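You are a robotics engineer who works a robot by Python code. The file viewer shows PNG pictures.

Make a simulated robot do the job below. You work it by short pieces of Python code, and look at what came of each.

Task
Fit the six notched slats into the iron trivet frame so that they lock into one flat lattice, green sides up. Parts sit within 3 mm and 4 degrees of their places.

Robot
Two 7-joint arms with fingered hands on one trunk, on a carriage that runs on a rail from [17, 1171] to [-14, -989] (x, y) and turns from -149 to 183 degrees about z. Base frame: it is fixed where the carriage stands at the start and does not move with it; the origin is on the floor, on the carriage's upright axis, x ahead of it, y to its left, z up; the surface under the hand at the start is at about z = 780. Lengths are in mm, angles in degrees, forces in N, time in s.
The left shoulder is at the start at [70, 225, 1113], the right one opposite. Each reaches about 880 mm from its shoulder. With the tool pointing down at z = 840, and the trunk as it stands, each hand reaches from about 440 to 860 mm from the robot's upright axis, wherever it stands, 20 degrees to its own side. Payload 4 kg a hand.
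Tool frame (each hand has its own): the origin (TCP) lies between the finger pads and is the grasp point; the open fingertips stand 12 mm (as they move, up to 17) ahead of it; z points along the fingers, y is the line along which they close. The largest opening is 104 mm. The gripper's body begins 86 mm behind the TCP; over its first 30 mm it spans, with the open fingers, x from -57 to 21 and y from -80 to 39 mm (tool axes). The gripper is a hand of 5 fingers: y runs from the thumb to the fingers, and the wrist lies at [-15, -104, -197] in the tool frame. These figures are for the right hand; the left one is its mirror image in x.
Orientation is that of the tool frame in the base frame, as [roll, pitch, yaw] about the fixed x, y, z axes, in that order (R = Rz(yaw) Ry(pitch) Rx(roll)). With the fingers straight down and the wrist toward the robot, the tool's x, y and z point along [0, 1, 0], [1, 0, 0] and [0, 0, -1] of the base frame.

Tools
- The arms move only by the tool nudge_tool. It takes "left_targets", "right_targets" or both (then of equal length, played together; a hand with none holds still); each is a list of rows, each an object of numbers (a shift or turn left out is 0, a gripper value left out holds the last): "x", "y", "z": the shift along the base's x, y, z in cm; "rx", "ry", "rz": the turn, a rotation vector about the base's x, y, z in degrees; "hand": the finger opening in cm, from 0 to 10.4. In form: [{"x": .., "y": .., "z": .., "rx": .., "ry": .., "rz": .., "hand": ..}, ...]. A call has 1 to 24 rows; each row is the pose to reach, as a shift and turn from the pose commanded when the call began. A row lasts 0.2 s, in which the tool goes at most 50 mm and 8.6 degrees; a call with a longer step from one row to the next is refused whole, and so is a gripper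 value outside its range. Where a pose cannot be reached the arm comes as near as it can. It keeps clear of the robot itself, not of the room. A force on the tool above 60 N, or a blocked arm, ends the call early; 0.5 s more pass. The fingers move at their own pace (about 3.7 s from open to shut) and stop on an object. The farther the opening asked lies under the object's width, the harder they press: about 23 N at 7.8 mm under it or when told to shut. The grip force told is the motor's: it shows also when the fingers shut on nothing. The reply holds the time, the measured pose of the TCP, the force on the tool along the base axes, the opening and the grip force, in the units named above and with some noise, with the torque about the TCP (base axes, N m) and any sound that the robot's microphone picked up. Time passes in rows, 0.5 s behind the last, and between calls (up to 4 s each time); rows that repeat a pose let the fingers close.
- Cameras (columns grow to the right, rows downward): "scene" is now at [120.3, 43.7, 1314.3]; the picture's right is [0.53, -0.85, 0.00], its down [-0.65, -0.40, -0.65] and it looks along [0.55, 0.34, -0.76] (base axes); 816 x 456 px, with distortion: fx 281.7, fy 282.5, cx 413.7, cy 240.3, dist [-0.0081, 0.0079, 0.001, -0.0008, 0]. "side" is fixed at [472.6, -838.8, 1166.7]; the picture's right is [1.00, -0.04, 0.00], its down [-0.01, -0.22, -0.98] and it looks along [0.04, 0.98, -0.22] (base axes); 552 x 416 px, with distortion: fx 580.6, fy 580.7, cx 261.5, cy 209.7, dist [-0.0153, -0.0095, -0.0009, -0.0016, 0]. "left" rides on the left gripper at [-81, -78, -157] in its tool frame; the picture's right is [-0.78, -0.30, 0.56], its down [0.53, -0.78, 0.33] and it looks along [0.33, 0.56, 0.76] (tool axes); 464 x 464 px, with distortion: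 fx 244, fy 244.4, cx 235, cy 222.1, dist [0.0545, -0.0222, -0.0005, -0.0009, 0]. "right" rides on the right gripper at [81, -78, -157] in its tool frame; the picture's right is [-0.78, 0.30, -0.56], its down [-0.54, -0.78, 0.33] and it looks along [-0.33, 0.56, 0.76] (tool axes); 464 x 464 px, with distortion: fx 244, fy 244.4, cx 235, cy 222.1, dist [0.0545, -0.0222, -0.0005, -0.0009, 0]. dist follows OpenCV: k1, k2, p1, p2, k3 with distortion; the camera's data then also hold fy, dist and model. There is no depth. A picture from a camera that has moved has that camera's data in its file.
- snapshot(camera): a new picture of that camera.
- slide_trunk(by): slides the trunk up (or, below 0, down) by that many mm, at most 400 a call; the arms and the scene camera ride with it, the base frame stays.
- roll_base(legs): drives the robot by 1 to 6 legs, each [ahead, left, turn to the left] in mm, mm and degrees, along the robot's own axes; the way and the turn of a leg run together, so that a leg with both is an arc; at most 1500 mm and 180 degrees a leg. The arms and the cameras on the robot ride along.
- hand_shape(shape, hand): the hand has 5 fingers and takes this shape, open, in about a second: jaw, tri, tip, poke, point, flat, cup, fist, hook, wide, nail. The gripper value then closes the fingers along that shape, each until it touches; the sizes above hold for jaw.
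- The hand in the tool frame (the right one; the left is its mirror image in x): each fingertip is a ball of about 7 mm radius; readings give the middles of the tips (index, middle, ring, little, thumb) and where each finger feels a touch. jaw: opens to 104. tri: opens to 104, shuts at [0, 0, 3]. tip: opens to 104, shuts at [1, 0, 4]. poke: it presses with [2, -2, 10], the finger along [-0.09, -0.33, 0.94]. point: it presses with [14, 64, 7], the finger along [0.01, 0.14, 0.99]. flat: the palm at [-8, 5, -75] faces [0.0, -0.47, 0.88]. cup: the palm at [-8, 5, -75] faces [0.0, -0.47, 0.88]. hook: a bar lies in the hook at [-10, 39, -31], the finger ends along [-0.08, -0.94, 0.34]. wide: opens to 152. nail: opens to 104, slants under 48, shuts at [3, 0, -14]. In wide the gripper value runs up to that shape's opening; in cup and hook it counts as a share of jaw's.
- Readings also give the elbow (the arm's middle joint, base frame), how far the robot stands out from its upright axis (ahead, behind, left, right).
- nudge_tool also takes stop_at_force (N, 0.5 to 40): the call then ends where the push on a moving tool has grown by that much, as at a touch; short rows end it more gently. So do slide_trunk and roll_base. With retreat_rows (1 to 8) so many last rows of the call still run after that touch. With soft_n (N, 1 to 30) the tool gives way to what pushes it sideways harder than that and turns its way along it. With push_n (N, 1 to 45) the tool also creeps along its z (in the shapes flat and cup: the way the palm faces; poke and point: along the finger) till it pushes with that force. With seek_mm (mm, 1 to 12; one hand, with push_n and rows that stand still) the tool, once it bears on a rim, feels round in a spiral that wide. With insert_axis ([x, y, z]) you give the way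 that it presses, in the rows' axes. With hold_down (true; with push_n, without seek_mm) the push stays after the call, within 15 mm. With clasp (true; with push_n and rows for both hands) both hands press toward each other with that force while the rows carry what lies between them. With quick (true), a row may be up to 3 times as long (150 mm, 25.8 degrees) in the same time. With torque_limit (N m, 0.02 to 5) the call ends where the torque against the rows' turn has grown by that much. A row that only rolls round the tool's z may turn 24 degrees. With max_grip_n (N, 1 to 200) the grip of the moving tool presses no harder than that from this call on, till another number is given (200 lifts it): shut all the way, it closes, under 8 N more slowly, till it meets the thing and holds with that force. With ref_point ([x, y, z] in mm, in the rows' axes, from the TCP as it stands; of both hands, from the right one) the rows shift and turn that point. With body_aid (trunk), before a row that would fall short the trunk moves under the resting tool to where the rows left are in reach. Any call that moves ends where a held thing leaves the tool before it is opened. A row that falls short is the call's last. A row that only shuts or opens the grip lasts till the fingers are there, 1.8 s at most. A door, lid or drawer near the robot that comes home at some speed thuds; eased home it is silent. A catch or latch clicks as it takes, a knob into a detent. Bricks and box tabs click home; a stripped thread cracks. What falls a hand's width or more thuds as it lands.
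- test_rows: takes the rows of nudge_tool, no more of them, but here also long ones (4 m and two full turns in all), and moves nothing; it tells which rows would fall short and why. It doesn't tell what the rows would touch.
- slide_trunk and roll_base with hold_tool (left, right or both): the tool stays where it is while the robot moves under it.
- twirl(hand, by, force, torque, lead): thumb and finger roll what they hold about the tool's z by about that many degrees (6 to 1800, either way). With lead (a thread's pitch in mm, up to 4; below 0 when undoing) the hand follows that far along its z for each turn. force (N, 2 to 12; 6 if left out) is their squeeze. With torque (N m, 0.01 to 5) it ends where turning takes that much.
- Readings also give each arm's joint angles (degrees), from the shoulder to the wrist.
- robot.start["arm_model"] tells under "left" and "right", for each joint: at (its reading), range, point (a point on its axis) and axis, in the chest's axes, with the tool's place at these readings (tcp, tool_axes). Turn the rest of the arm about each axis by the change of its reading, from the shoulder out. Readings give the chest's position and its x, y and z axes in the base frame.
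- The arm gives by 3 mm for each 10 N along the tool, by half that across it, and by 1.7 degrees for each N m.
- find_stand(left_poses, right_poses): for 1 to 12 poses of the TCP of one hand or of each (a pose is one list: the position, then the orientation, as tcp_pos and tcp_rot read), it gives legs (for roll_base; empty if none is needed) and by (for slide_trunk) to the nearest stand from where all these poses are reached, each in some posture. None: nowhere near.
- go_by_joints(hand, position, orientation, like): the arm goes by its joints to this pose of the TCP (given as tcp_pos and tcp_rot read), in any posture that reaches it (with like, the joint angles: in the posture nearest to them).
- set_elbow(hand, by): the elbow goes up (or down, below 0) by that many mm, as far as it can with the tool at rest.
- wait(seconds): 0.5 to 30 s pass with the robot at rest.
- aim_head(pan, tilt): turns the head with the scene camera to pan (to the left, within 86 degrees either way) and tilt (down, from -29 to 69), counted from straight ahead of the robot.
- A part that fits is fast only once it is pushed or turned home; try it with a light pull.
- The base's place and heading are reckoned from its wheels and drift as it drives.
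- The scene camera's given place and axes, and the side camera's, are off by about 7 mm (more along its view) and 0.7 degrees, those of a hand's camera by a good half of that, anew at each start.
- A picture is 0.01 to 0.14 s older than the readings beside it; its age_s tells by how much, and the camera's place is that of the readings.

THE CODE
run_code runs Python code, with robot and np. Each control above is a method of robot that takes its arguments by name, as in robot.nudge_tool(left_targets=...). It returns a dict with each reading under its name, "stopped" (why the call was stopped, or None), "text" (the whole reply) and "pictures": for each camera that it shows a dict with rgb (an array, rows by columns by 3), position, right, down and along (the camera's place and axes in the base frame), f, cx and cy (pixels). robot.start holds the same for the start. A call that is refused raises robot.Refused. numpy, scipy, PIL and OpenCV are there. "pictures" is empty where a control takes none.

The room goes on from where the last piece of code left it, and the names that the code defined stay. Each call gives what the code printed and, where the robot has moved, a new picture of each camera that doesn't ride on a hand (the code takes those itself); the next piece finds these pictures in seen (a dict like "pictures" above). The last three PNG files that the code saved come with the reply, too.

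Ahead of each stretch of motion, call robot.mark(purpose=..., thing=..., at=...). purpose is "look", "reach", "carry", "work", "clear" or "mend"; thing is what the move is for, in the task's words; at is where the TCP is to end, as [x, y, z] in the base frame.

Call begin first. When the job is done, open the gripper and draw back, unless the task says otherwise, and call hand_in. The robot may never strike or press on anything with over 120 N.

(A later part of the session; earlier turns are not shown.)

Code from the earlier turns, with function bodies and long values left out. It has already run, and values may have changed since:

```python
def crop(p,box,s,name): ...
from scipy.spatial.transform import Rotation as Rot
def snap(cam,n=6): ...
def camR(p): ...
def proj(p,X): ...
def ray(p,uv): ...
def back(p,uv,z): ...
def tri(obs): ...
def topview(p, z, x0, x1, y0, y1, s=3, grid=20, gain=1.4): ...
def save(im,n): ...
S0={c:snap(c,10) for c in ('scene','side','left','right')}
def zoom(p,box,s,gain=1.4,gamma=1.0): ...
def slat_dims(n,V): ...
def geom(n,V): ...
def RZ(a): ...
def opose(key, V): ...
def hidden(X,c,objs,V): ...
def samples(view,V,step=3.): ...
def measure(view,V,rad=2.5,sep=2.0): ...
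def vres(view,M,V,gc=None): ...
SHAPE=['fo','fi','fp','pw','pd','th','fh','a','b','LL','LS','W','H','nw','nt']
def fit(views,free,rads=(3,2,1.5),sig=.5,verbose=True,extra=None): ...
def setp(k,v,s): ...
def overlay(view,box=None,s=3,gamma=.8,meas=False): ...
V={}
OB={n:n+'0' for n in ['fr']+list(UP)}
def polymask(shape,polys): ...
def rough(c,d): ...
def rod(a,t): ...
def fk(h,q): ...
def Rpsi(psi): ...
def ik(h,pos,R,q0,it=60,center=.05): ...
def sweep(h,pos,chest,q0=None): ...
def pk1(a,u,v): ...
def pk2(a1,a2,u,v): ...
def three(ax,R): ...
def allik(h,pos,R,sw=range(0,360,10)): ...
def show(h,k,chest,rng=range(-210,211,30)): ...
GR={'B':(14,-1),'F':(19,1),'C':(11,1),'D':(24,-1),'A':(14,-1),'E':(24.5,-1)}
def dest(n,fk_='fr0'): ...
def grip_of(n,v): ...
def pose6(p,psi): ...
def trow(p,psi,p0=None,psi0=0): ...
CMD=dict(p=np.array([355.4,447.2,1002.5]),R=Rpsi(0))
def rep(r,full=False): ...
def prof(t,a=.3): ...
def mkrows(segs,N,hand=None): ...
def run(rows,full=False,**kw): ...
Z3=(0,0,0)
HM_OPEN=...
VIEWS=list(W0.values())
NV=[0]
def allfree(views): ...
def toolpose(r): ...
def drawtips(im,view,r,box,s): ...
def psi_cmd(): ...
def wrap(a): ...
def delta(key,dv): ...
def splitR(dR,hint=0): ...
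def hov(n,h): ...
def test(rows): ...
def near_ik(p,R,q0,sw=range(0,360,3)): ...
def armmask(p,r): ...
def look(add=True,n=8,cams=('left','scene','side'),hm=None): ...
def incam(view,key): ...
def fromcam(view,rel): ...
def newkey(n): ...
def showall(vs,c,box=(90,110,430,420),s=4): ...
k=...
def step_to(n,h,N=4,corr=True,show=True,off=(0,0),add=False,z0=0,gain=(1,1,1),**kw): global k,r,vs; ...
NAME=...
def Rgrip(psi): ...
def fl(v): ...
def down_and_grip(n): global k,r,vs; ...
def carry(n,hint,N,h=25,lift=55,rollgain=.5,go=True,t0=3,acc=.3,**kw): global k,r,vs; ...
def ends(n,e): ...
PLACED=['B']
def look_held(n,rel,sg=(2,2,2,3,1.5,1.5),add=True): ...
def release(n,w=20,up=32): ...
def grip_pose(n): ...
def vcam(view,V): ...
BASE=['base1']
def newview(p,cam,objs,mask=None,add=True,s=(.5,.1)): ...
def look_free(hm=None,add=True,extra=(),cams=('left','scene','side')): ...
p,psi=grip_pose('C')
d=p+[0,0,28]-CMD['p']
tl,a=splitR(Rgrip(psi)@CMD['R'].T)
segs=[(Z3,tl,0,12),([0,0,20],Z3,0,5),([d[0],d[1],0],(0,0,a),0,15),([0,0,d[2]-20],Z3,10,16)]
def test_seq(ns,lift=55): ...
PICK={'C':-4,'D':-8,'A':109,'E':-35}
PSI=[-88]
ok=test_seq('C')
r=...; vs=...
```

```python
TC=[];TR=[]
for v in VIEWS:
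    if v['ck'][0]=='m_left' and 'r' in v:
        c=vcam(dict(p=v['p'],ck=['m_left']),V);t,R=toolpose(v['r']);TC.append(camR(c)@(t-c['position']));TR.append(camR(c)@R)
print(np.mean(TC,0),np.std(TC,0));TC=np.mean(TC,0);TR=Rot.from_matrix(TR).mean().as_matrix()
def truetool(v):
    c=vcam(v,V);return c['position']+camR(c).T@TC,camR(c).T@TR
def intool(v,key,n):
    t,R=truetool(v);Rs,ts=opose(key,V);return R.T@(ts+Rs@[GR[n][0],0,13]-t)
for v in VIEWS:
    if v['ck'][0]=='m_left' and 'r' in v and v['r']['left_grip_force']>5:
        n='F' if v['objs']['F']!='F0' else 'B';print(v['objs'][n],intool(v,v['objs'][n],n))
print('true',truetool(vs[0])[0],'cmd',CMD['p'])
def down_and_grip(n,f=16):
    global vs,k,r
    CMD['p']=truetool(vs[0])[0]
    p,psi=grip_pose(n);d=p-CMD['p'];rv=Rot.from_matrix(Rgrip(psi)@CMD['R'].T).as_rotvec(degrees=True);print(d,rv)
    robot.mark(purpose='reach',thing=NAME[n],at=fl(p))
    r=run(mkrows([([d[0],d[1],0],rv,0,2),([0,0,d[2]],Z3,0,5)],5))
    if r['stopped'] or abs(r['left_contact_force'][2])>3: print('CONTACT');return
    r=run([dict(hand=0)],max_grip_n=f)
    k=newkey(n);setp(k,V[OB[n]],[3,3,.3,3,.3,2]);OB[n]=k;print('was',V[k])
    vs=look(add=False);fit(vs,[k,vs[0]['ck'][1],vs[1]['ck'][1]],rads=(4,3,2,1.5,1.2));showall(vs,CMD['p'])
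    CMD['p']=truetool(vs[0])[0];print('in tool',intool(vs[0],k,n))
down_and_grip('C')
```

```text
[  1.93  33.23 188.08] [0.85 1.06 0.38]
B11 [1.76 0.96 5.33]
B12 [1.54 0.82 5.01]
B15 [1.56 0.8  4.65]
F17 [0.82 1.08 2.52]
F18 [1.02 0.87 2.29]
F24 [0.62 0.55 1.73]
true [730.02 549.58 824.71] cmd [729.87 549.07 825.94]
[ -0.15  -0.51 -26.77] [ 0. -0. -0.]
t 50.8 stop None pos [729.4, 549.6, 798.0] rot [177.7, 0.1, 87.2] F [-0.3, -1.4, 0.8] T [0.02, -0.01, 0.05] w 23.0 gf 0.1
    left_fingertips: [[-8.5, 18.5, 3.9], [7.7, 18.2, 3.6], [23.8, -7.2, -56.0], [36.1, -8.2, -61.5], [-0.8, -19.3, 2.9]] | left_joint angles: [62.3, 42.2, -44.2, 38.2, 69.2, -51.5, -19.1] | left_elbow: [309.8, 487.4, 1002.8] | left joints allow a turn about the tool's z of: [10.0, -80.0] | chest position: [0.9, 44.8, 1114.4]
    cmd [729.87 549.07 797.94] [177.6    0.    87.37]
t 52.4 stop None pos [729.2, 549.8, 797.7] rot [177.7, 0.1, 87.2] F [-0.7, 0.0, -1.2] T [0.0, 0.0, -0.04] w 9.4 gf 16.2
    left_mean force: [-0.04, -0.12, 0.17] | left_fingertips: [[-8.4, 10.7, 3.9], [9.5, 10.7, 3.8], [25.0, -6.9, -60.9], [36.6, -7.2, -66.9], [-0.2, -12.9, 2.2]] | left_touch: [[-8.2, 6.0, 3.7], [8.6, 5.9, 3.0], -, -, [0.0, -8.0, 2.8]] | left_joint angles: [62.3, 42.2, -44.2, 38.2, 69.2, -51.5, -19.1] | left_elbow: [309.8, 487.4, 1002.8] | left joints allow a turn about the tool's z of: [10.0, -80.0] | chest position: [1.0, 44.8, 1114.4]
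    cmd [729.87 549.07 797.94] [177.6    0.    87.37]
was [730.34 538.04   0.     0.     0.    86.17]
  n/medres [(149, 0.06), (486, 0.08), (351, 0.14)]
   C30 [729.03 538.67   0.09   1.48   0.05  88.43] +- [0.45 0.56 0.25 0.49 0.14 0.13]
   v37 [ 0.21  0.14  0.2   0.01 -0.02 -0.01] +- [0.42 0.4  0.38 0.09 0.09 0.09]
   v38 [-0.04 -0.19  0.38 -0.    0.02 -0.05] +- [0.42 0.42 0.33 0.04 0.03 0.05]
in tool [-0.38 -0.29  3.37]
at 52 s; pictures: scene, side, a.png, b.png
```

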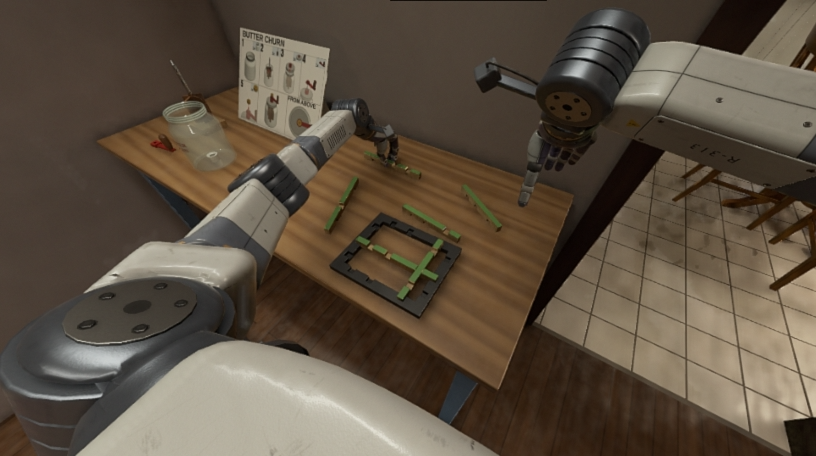

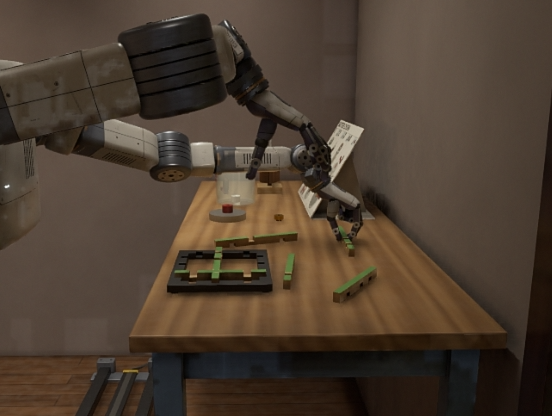

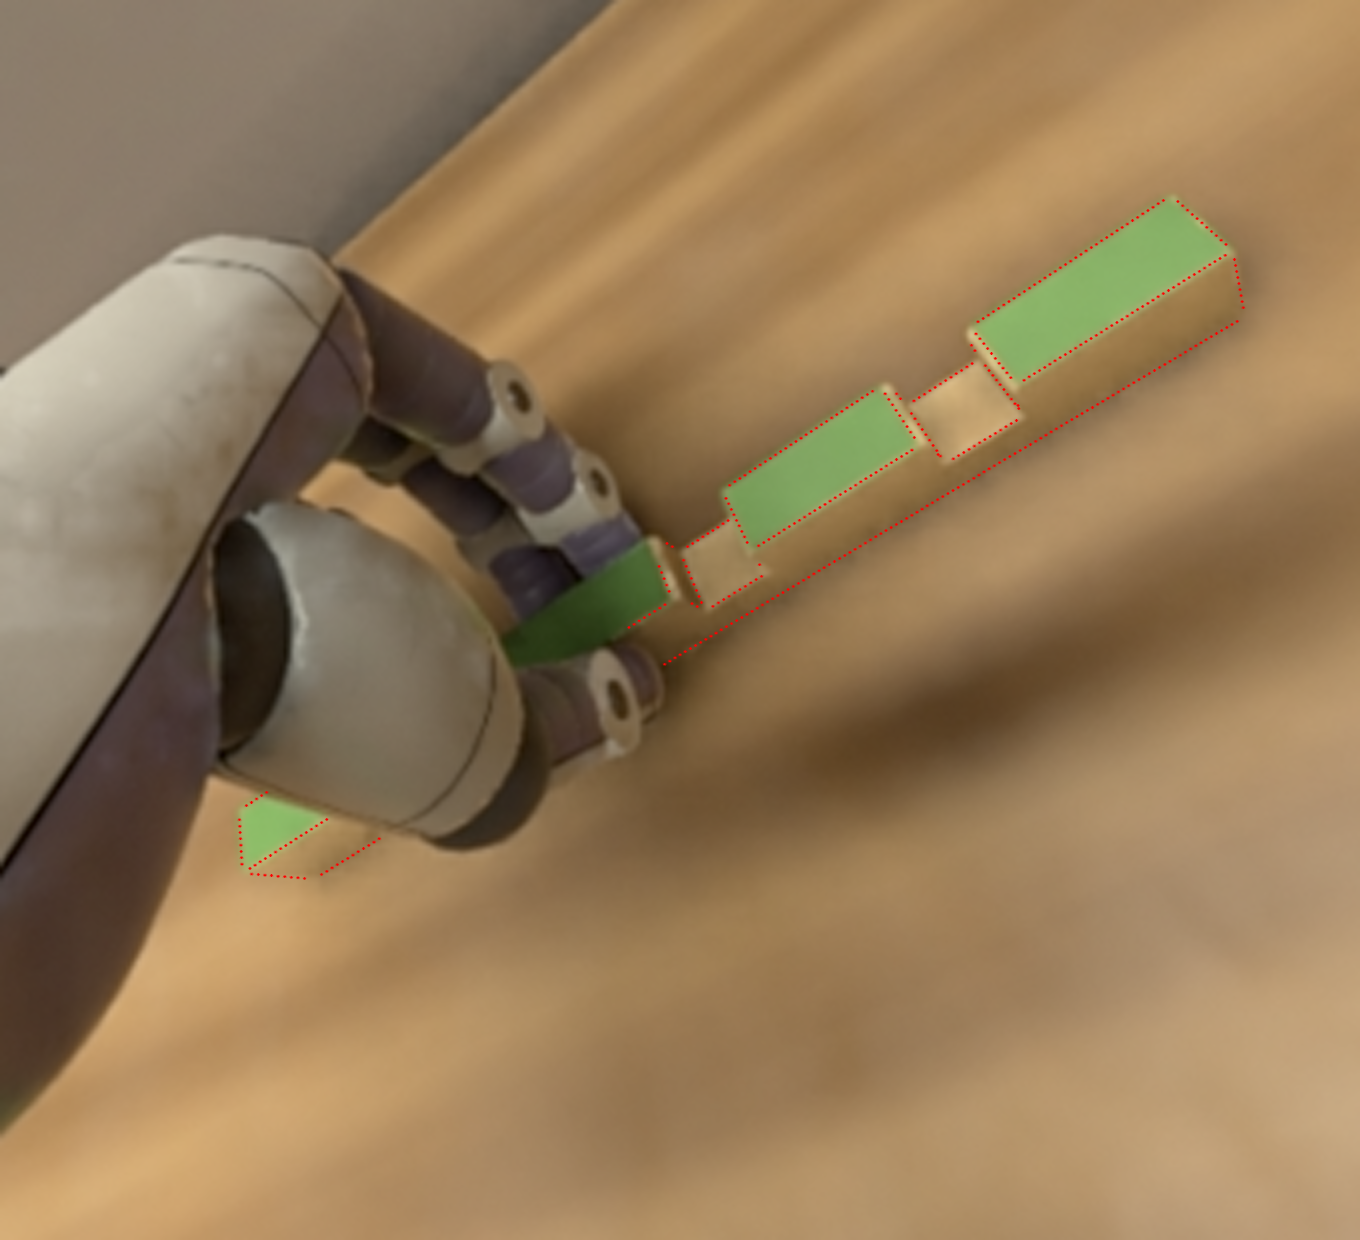

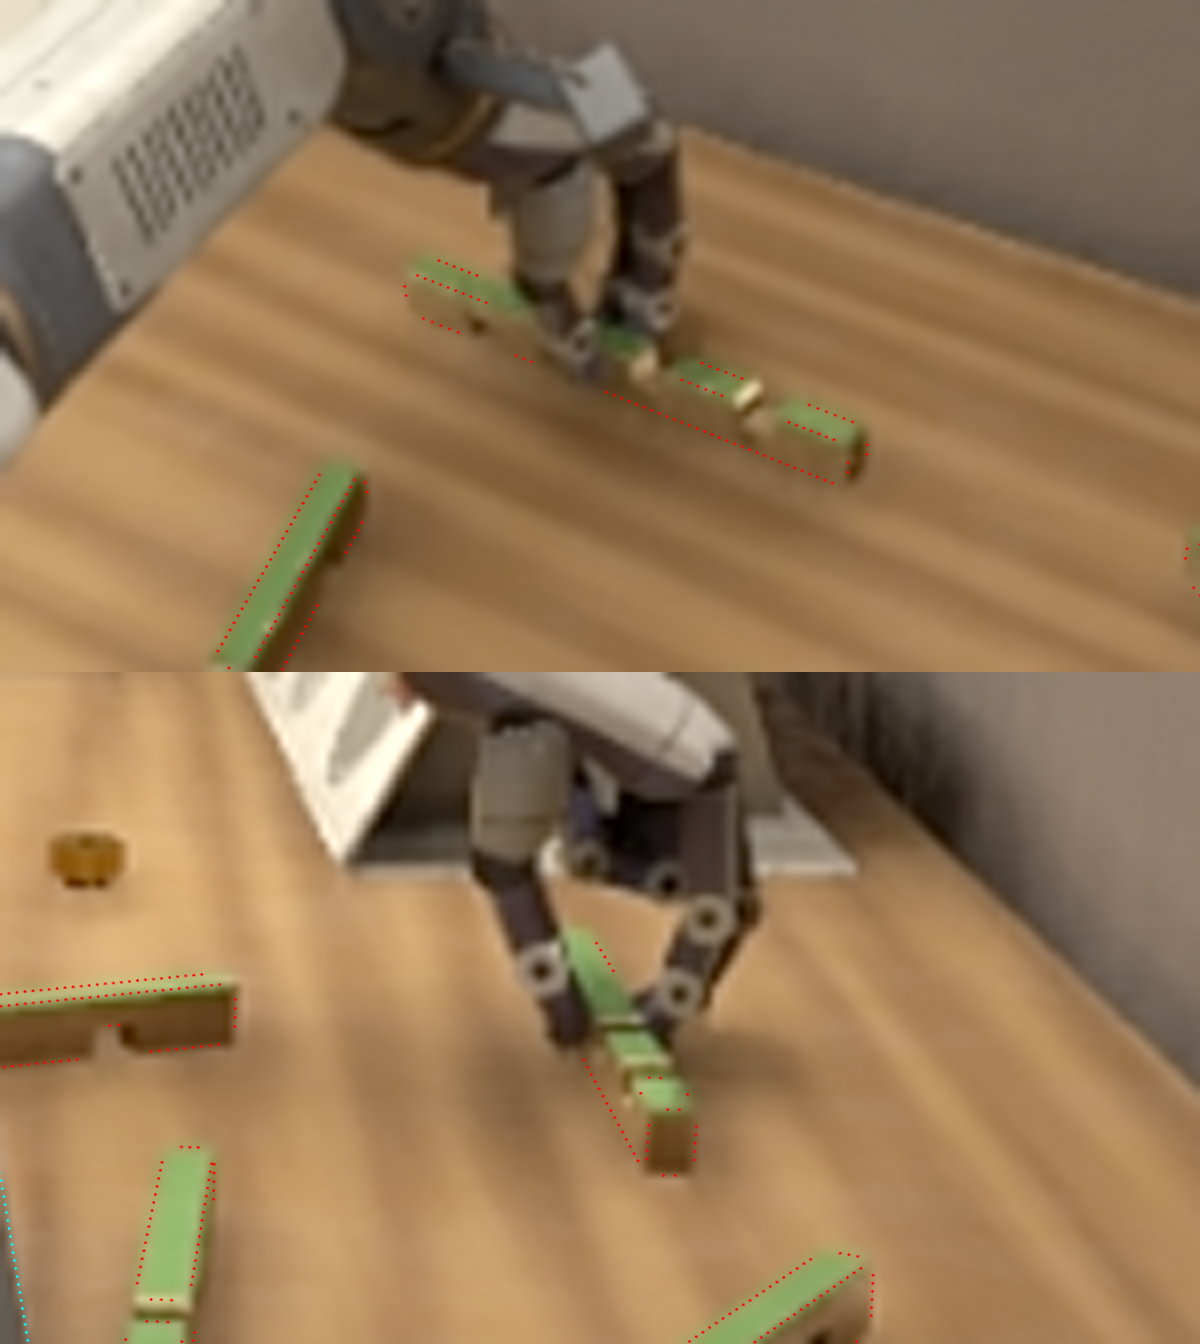

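```python
n='C';rel=incam(vs[0],k);tgt=hov(n,26);tgt[3]=V[k][3]*.5
d,dR=delta(k,tgt);tl,a=splitR(dR,-180);print(d,tl,a)
f=.2;lift=58
rows1=mkrows([([0,0,lift],Z3,0,5),(Z3,tl,3,9),([d[0]*f*1.4,d[1]*f*1.4,0],(0,0,a*f),3,9,.25)],9)
rows2=mkrows([([d[0]*(1-f*1.4),d[1]*(1-f*1.4),0],(0,0,a*(1-f)),0,21,.18),([0,0,d[2]-lift],Z3,19,24)],24)
robot.mark(purpose='carry',thing=NAME[n],at=fl(CMD['p']+d-[0,0,26]))
if test(rows1):
    r=run(rows1)
    if test(rows2):
        r=run(rows2)
        vs,k=look_held(n,rel);e=V[k]-hov(n,0);e[5]=wrap(e[5]);print('err',e);showall(vs,CMD['p'])
```

```text
[-352.99 -242.92   34.63] [ 0.03 -0.74  0.  ] -178.4251147196458
every row is in reach
t 54.7 stop None pos [630.5, 480.4, 856.8] rot [176.8, -0.1, 51.7] F [-0.2, 0.6, 0.3] T [0.01, -0.03, 0.0] w 8.8 gf 16.3
    left_fingertips: [[-7.0, 10.3, 4.2], [9.5, 10.7, 3.8], [24.9, -5.0, -66.3], [36.4, -5.5, -70.0], [-0.4, -13.3, 3.2]] | left_touch: [[-7.5, 5.7, 3.4], [9.3, 7.0, 2.5], -, -, [-0.3, -8.0, 3.2]] | left_joint angles: [52.0, 57.8, -38.8, 69.4, 90.7, -67.0, -40.7] | left_elbow: [232.9, 551.2, 1008.8] | left joints allow a turn about the tool's z of: [50.0, -190.0] | chest position: [1.4, 45.0, 1112.6]
    cmd [631.   482.03 855.29] [176.86  -0.07  51.68]
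every row is in reach
t 59.9 stop None pos [376.7, 306.0, 833.5] rot [176.6, -0.2, -91.1] F [0.3, -0.1, 0.8] T [0.05, 0.01, 0.0] w 8.3 gf 15.6
    left_fingertips: [[-7.0, 10.3, 4.2], [9.0, 11.0, 4.3], [24.9, -5.0, -66.3], [36.4, -5.5, -70.0], [-0.4, -13.3, 3.2]] | left_touch: [[-8.0, 6.5, 3.9], [9.0, 6.1, 3.7], -, -, [0.0, -8.2, 2.7]] | left_joint angles: [79.3, 53.4, -91.7, 105.6, 113.3, -106.5, -125.7] | left_elbow: [285.4, 529.9, 1075.2] | left joints allow a turn about the tool's z of: [60.0, -160.0] | chest position: [1.3, 45.2, 1114.1]
    cmd [376.85 307.13 831.93] [176.86  -0.07 -91.06]
pred [379.52 317.46  36.16   0.32  -0.19 -89.77]
  n/medres [(774, 0.07), (341, 0.09), (318, 0.14)]
   C31 [378.16 317.99  35.77  -0.53   1.52 -92.18] +- [0.14 0.09 0.18 0.31 0.12 0.08]
   v39 [ 0.1  -0.89  1.14 -0.07 -0.01 -0.02] +- [0.21 0.19 0.1  0.05 0.05 0.03]
   placed B [ 0.08  0.36  0.04  0.24 -0.03 -0.12]
   placed F [-0.18  0.56  0.17  0.02 -0.    0.05]
err [ 1.02 -0.51 27.06 -0.53  1.52 -2.19]
at 60 s; pictures: scene, side, a.png, b.png
```

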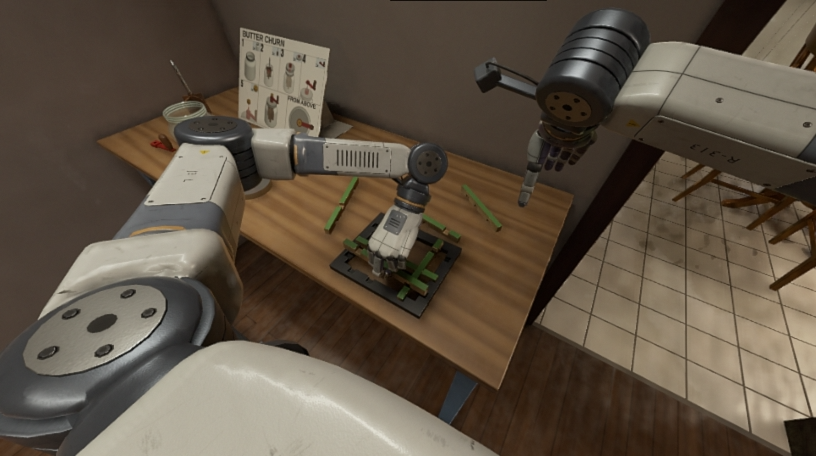

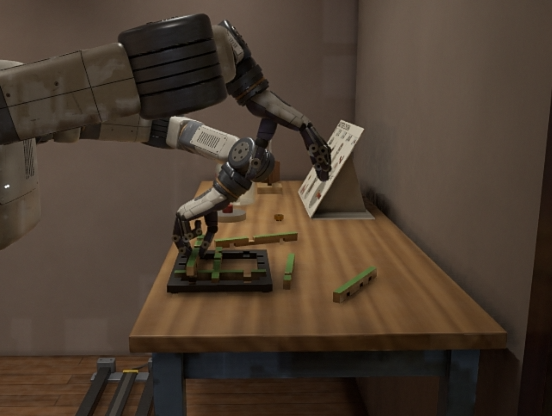

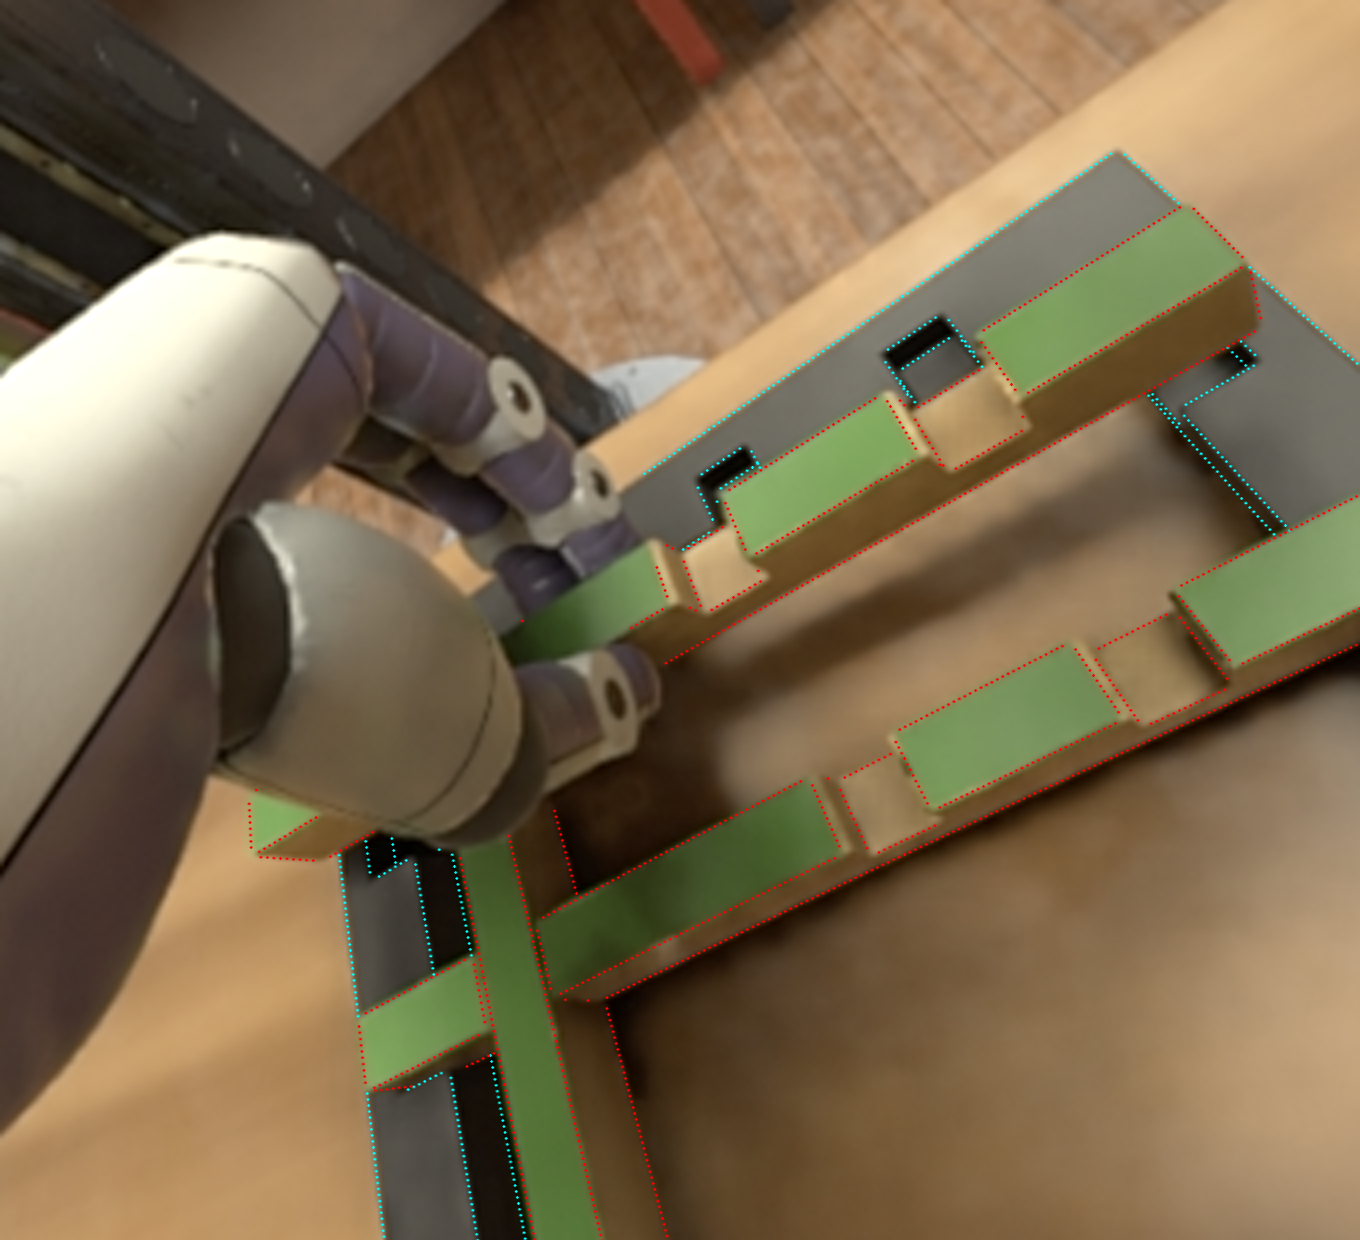

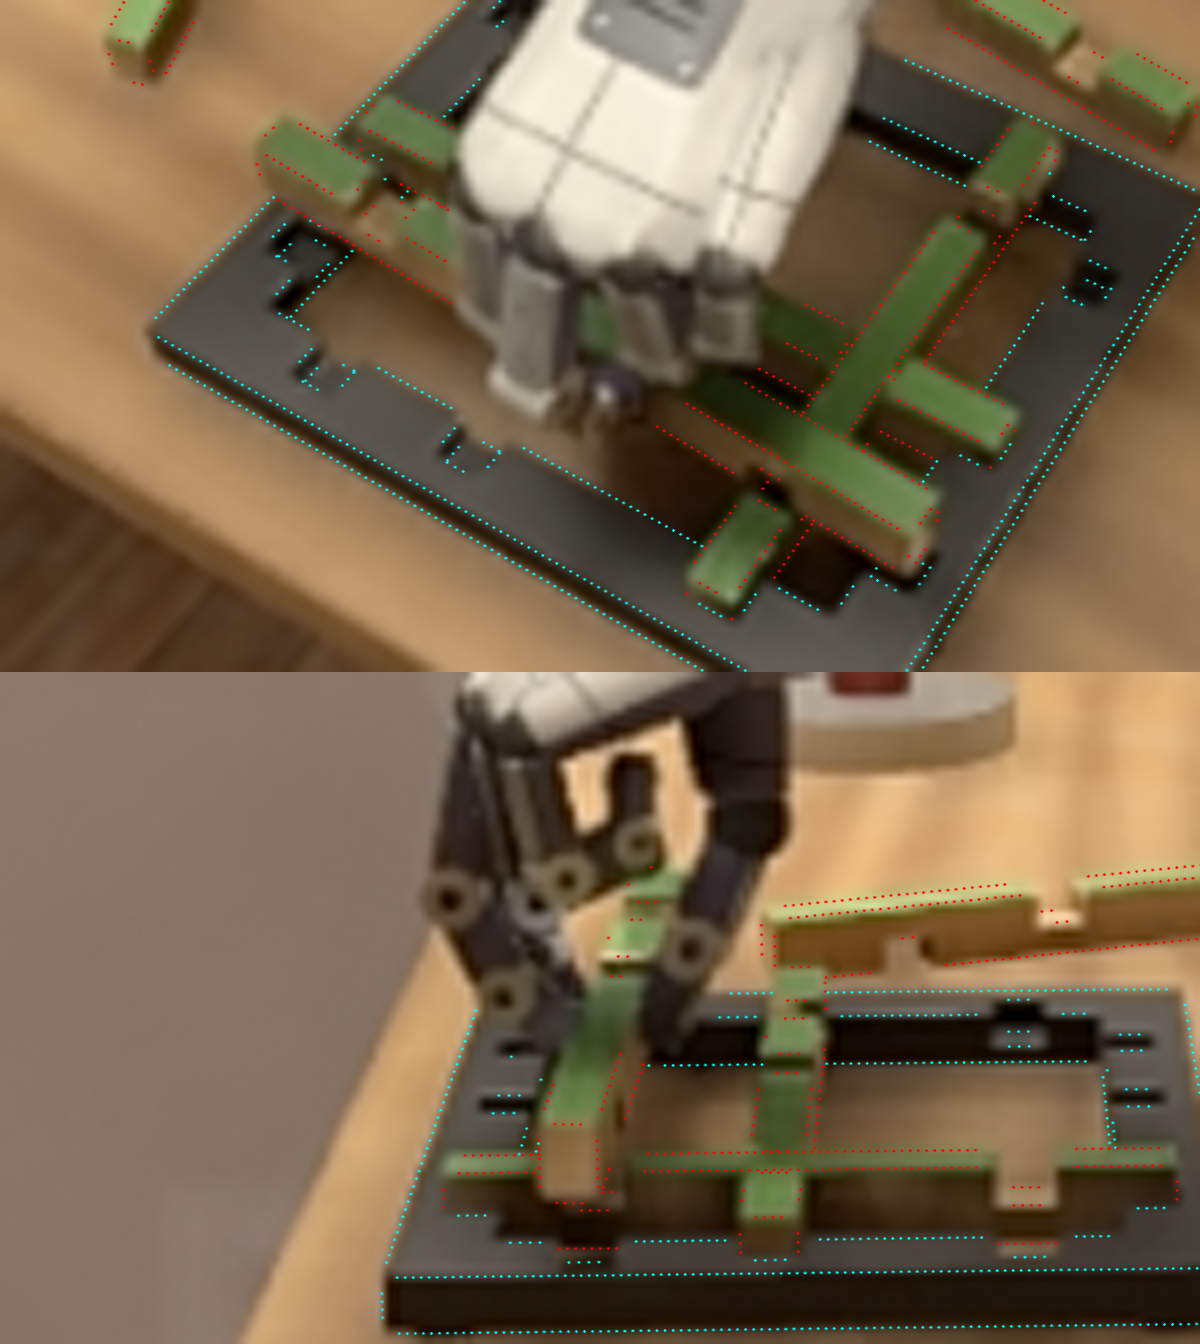

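```python
fit(VIEWS,SHAPE+['zt']+allfree(VIEWS),rads=(1.3,),verbose=['zt','fr0','m_left','base1',k,'LS','LL','a','b'])
print('err',V[k]-hov('C',0))
CMD['p']=truetool(vs[0])[0]
def step_to(n,h,N=4,show=True,off=(0,0),add=False,z0=0,gain=(1,1,1),nc=2,**kw):
    global vs,k,r
    CMD['p']=truetool(vs[0])[0]
    rel=incam(vs[0],k);tgt=hov(n,h)+[off[0],off[1],0,0,0,0]
    tgt[3:]=V[k][3:]+wrap(tgt[3:]-V[k][3:])*np.array(gain)
    d,dR=delta(k,tgt);rv=Rot.from_matrix(dR).as_rotvec(degrees=True)
    print('move',d,rv)
    r=run(mkrows([([d[0],d[1],0],rv,0,nc),([0,0,d[2]],Z3,z0,N)],N),**kw)
    vs,k=look_held(n,rel,add=add);e=V[k]-hov(n,0);e[5]=wrap(e[5]);print('err',e)
    if show: showall(vs,CMD['p'])
    return e
e=step_to('C',13,7,z0=2,nc=3,off=(0,.3),stop_at_force=3);ends('C',e)
```

```text
n/medres [(464, 0.09), (361, 0.12), (742, 0.08), (225, 0.07), (347, 0.06), (460, 0.09), (347, 0.12), (314, 0.07), (986, 0.09), (451, 0.09), (351, 0.11), (1028, 0.1), (349, 0.09), (323, 0.11), (1038, 0.11), (340, 0.09), (314, 0.11), (300, 0.07), (256, 0.08), (356, 0.12), (883, 0.08), (324, 0.09), (303, 0.11), (895, 0.07), (330, 0.09), (299, 0.11), (933, 0.07), (302, 0.1), (268, 0.13), (952, 0.08), (364, 0.1), (317, 0.13), (157, 0.07), (494, 0.09), (356, 0.15), (774, 0.07), (341, 0.09), (322, 0.13)]
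   zt [780.68] +- [1.44]
   fr0 [430.58 318.5    0.     0.     0.     0.  ] +- [0.15 0.15 0.   0.   0.   0.05]
   m_left [-1.37  2.43  0.75 -0.28 -0.29  0.04] +- [0.83 0.54 1.06 0.04 0.04 0.04]
   base1 [-0.44 -0.45  0.01  0.   -0.01  0.04] +- [0.31 0.33 0.29 0.04 0.04 0.05]
   C31 [378.43 318.02  35.96  -0.54   1.54 -92.22] +- [0.21 0.18 0.2  0.32 0.12 0.09]
   LS [179.78] +- [0.2]
   LL [215.81] +- [0.25]
   a [-53.11  -8.81  52.97] +- [0.07 0.07 0.09]
   b [ 65.87  15.84 -66.13] +- [0.08 0.05 0.09]
err [ 0.96 -0.48 27.23 -0.54  1.54 -2.22]
move [ -0.67   1.22 -13.93] [-1.55 -0.51  2.21]
t 61.6 stop None pos [376.9, 307.5, 819.9] rot [177.4, -1.5, -89.1] F [-0.3, -1.1, 0.0] T [-0.01, 0.03, -0.01] w 7.8 gf 15.9
    left_fingertips: [[-7.6, 11.4, 4.1], [9.0, 11.0, 4.3], [24.9, -5.0, -66.3], [36.4, -5.5, -70.0], [-0.4, -13.3, 3.2]] | left_touch: [[-7.9, 6.2, 4.1], [8.4, 5.5, 4.0], -, -, [0.3, -7.7, 2.7]] | left_joint angles: [77.5, 54.4, -91.6, 105.3, 112.1, -104.0, -126.4] | left_elbow: [279.0, 536.2, 1067.5] | left joints allow a turn about the tool's z of: [60.0, -170.0] | chest position: [1.2, 45.2, 1114.1]
    cmd [377.43 307.77 818.92] [177.37  -1.62 -88.85]
pred [378.2  319.14  22.31   0.35   0.42 -90.34]
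  n/medres [(842, 0.08), (330, 0.09), (313, 0.14)]
   C34 [378.39 318.99  21.73   0.16  -0.02 -89.44] +- [0.19 0.1  0.21 0.45 0.13 0.08]
   v41 [0.31 0.43 0.39 0.03 0.02 0.03] +- [0.23 0.16 0.1  0.04 0.06 0.03]
   placed B [-0.18  0.29  0.05  0.38 -0.   -0.14]
   placed F [-0.36  0.6   0.23  0.06 -0.03  0.03]
err [ 0.92  0.49 13.    0.16 -0.02  0.56]
end side errors -0.12 1.97 along 0.49
at 62 s; pictures: scene, side, a.png, b.png
```

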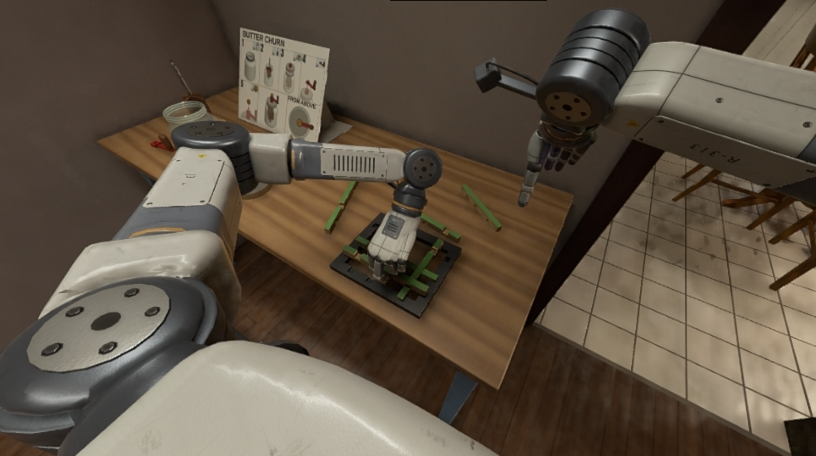

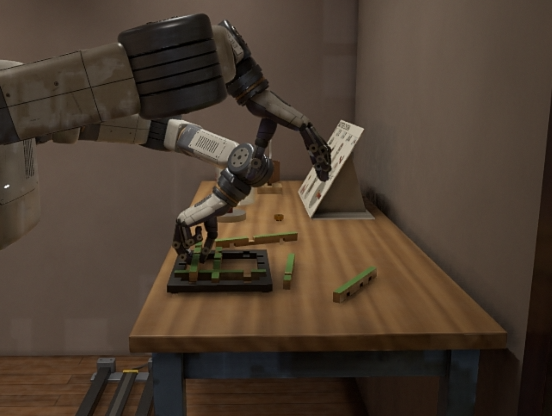

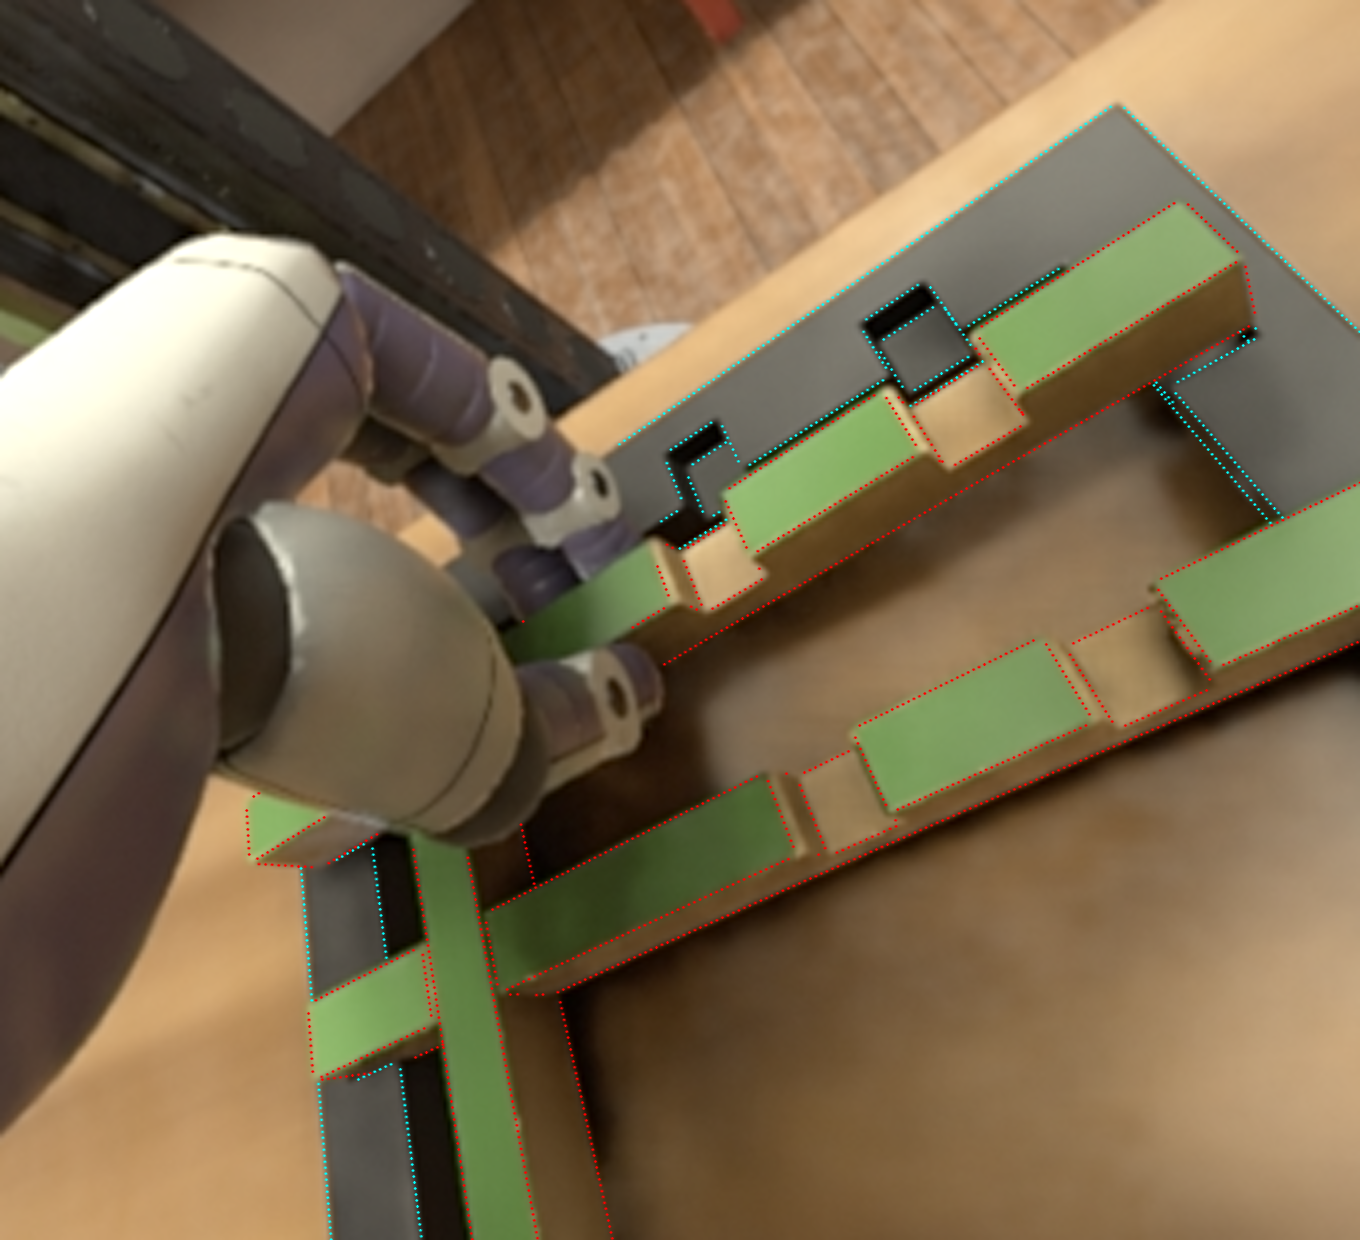

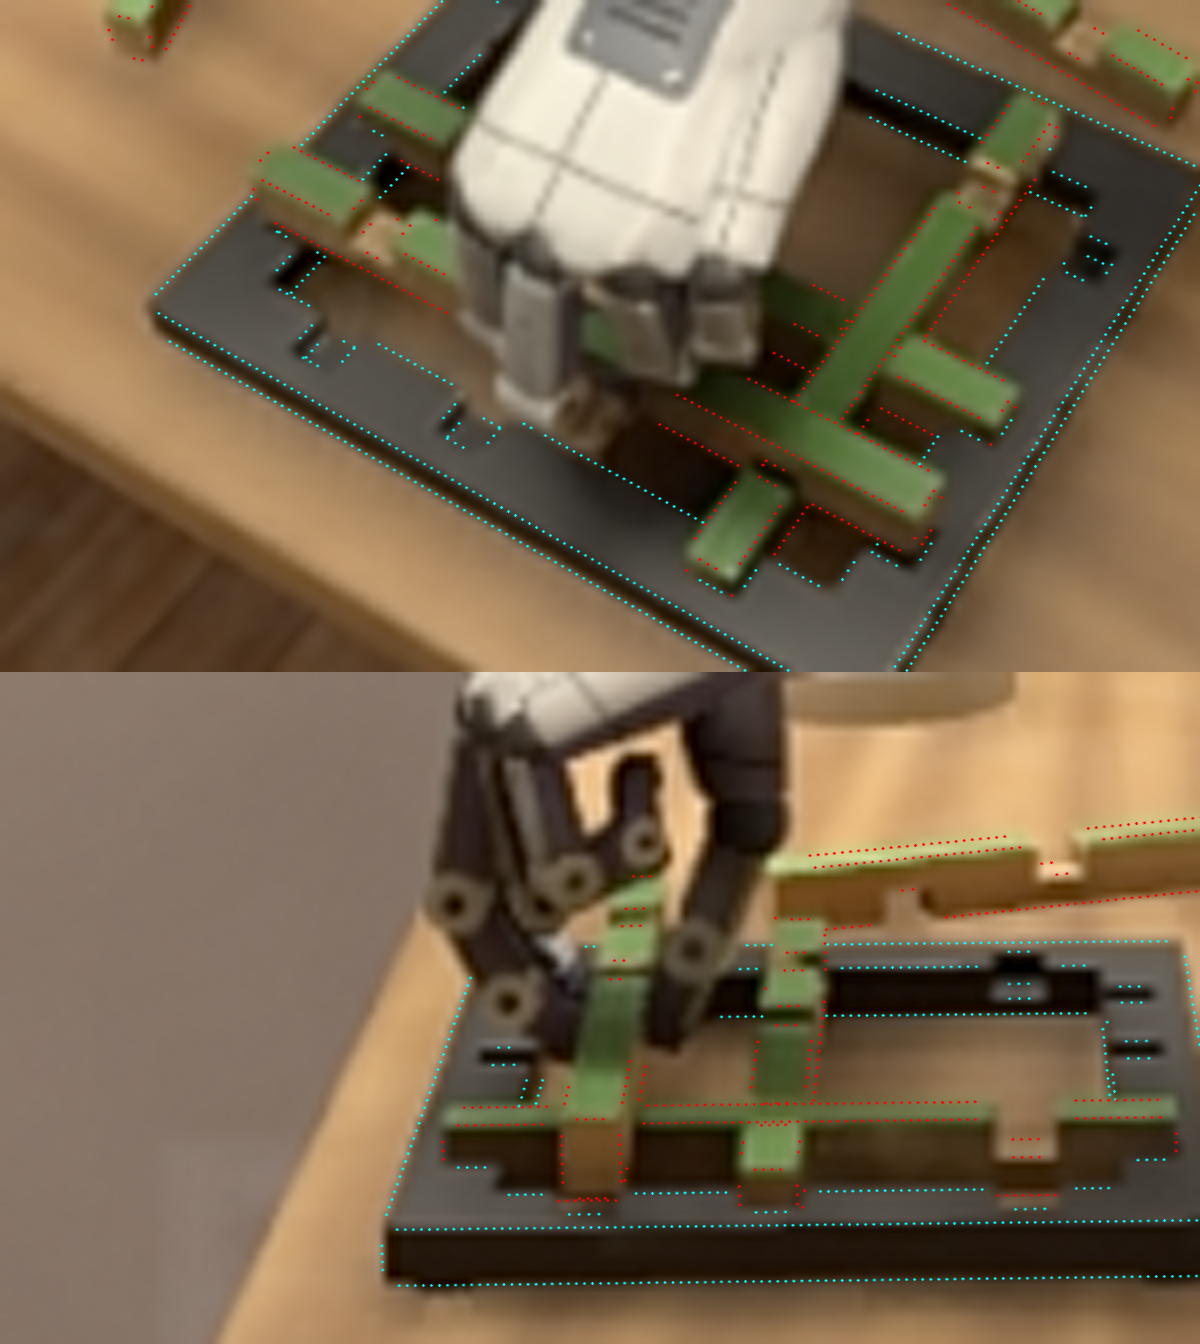

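```python
e=step_to('C',10.7,3,off=(-.3,.3),gain=(0,0,1.4),stop_at_force=3)
if ends('C',e)<.65:
    e=step_to('C',6,4,off=(0,.3),gain=(0,0,.7),stop_at_force=3);ends('C',e)
```

```text
move [-1.37 -0.19 -2.3 ] [ 0.   -0.   -0.78]
t 62.5 stop None pos [374.7, 307.1, 816.4] rot [177.4, -1.4, -89.6] F [-0.2, -0.5, -0.6] T [0.0, 0.02, -0.01] w 7.8 gf 16.3
    left_fingertips: [[-7.6, 11.4, 4.1], [9.0, 11.0, 4.3], [24.9, -5.0, -66.3], [36.4, -5.5, -70.0], [-0.4, -13.3, 3.2]] | left_touch: [[-8.7, 6.2, 3.5], [9.3, 6.3, 4.1], -, -, [0.3, -8.2, 2.7]] | left_joint angles: [77.2, 54.5, -91.7, 105.7, 111.7, -103.9, -126.7] | left_elbow: [279.6, 534.4, 1066.7] | left joints allow a turn about the tool's z of: [60.0, -170.0] | chest position: [1.2, 45.2, 1114.1]
    cmd [376.86 307.61 816.51] [177.37  -1.62 -89.63]
pred [374.6  319.02  18.41   0.1    0.01 -90.02]
  n/medres [(814, 0.07), (316, 0.09), (311, 0.14)]
   C37 [376.15 318.96  19.3    0.08   0.37 -89.76] +- [0.19 0.1  0.21 0.42 0.13 0.09]
   v43 [-0.14  0.7  -1.37  0.09  0.01 -0.02] +- [0.23 0.16 0.1  0.05 0.06 0.04]
   placed B [-0.23  0.35  0.07  0.42 -0.04 -0.15]
   placed F [-0.43  0.63  0.25  0.03 -0.02 -0.01]
err [-1.32  0.46 10.57  0.08  0.37  0.24]
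end side errors -1.77 -0.87 along 0.46
at 63 s; pictures: scene, side, a.png, b.png
```

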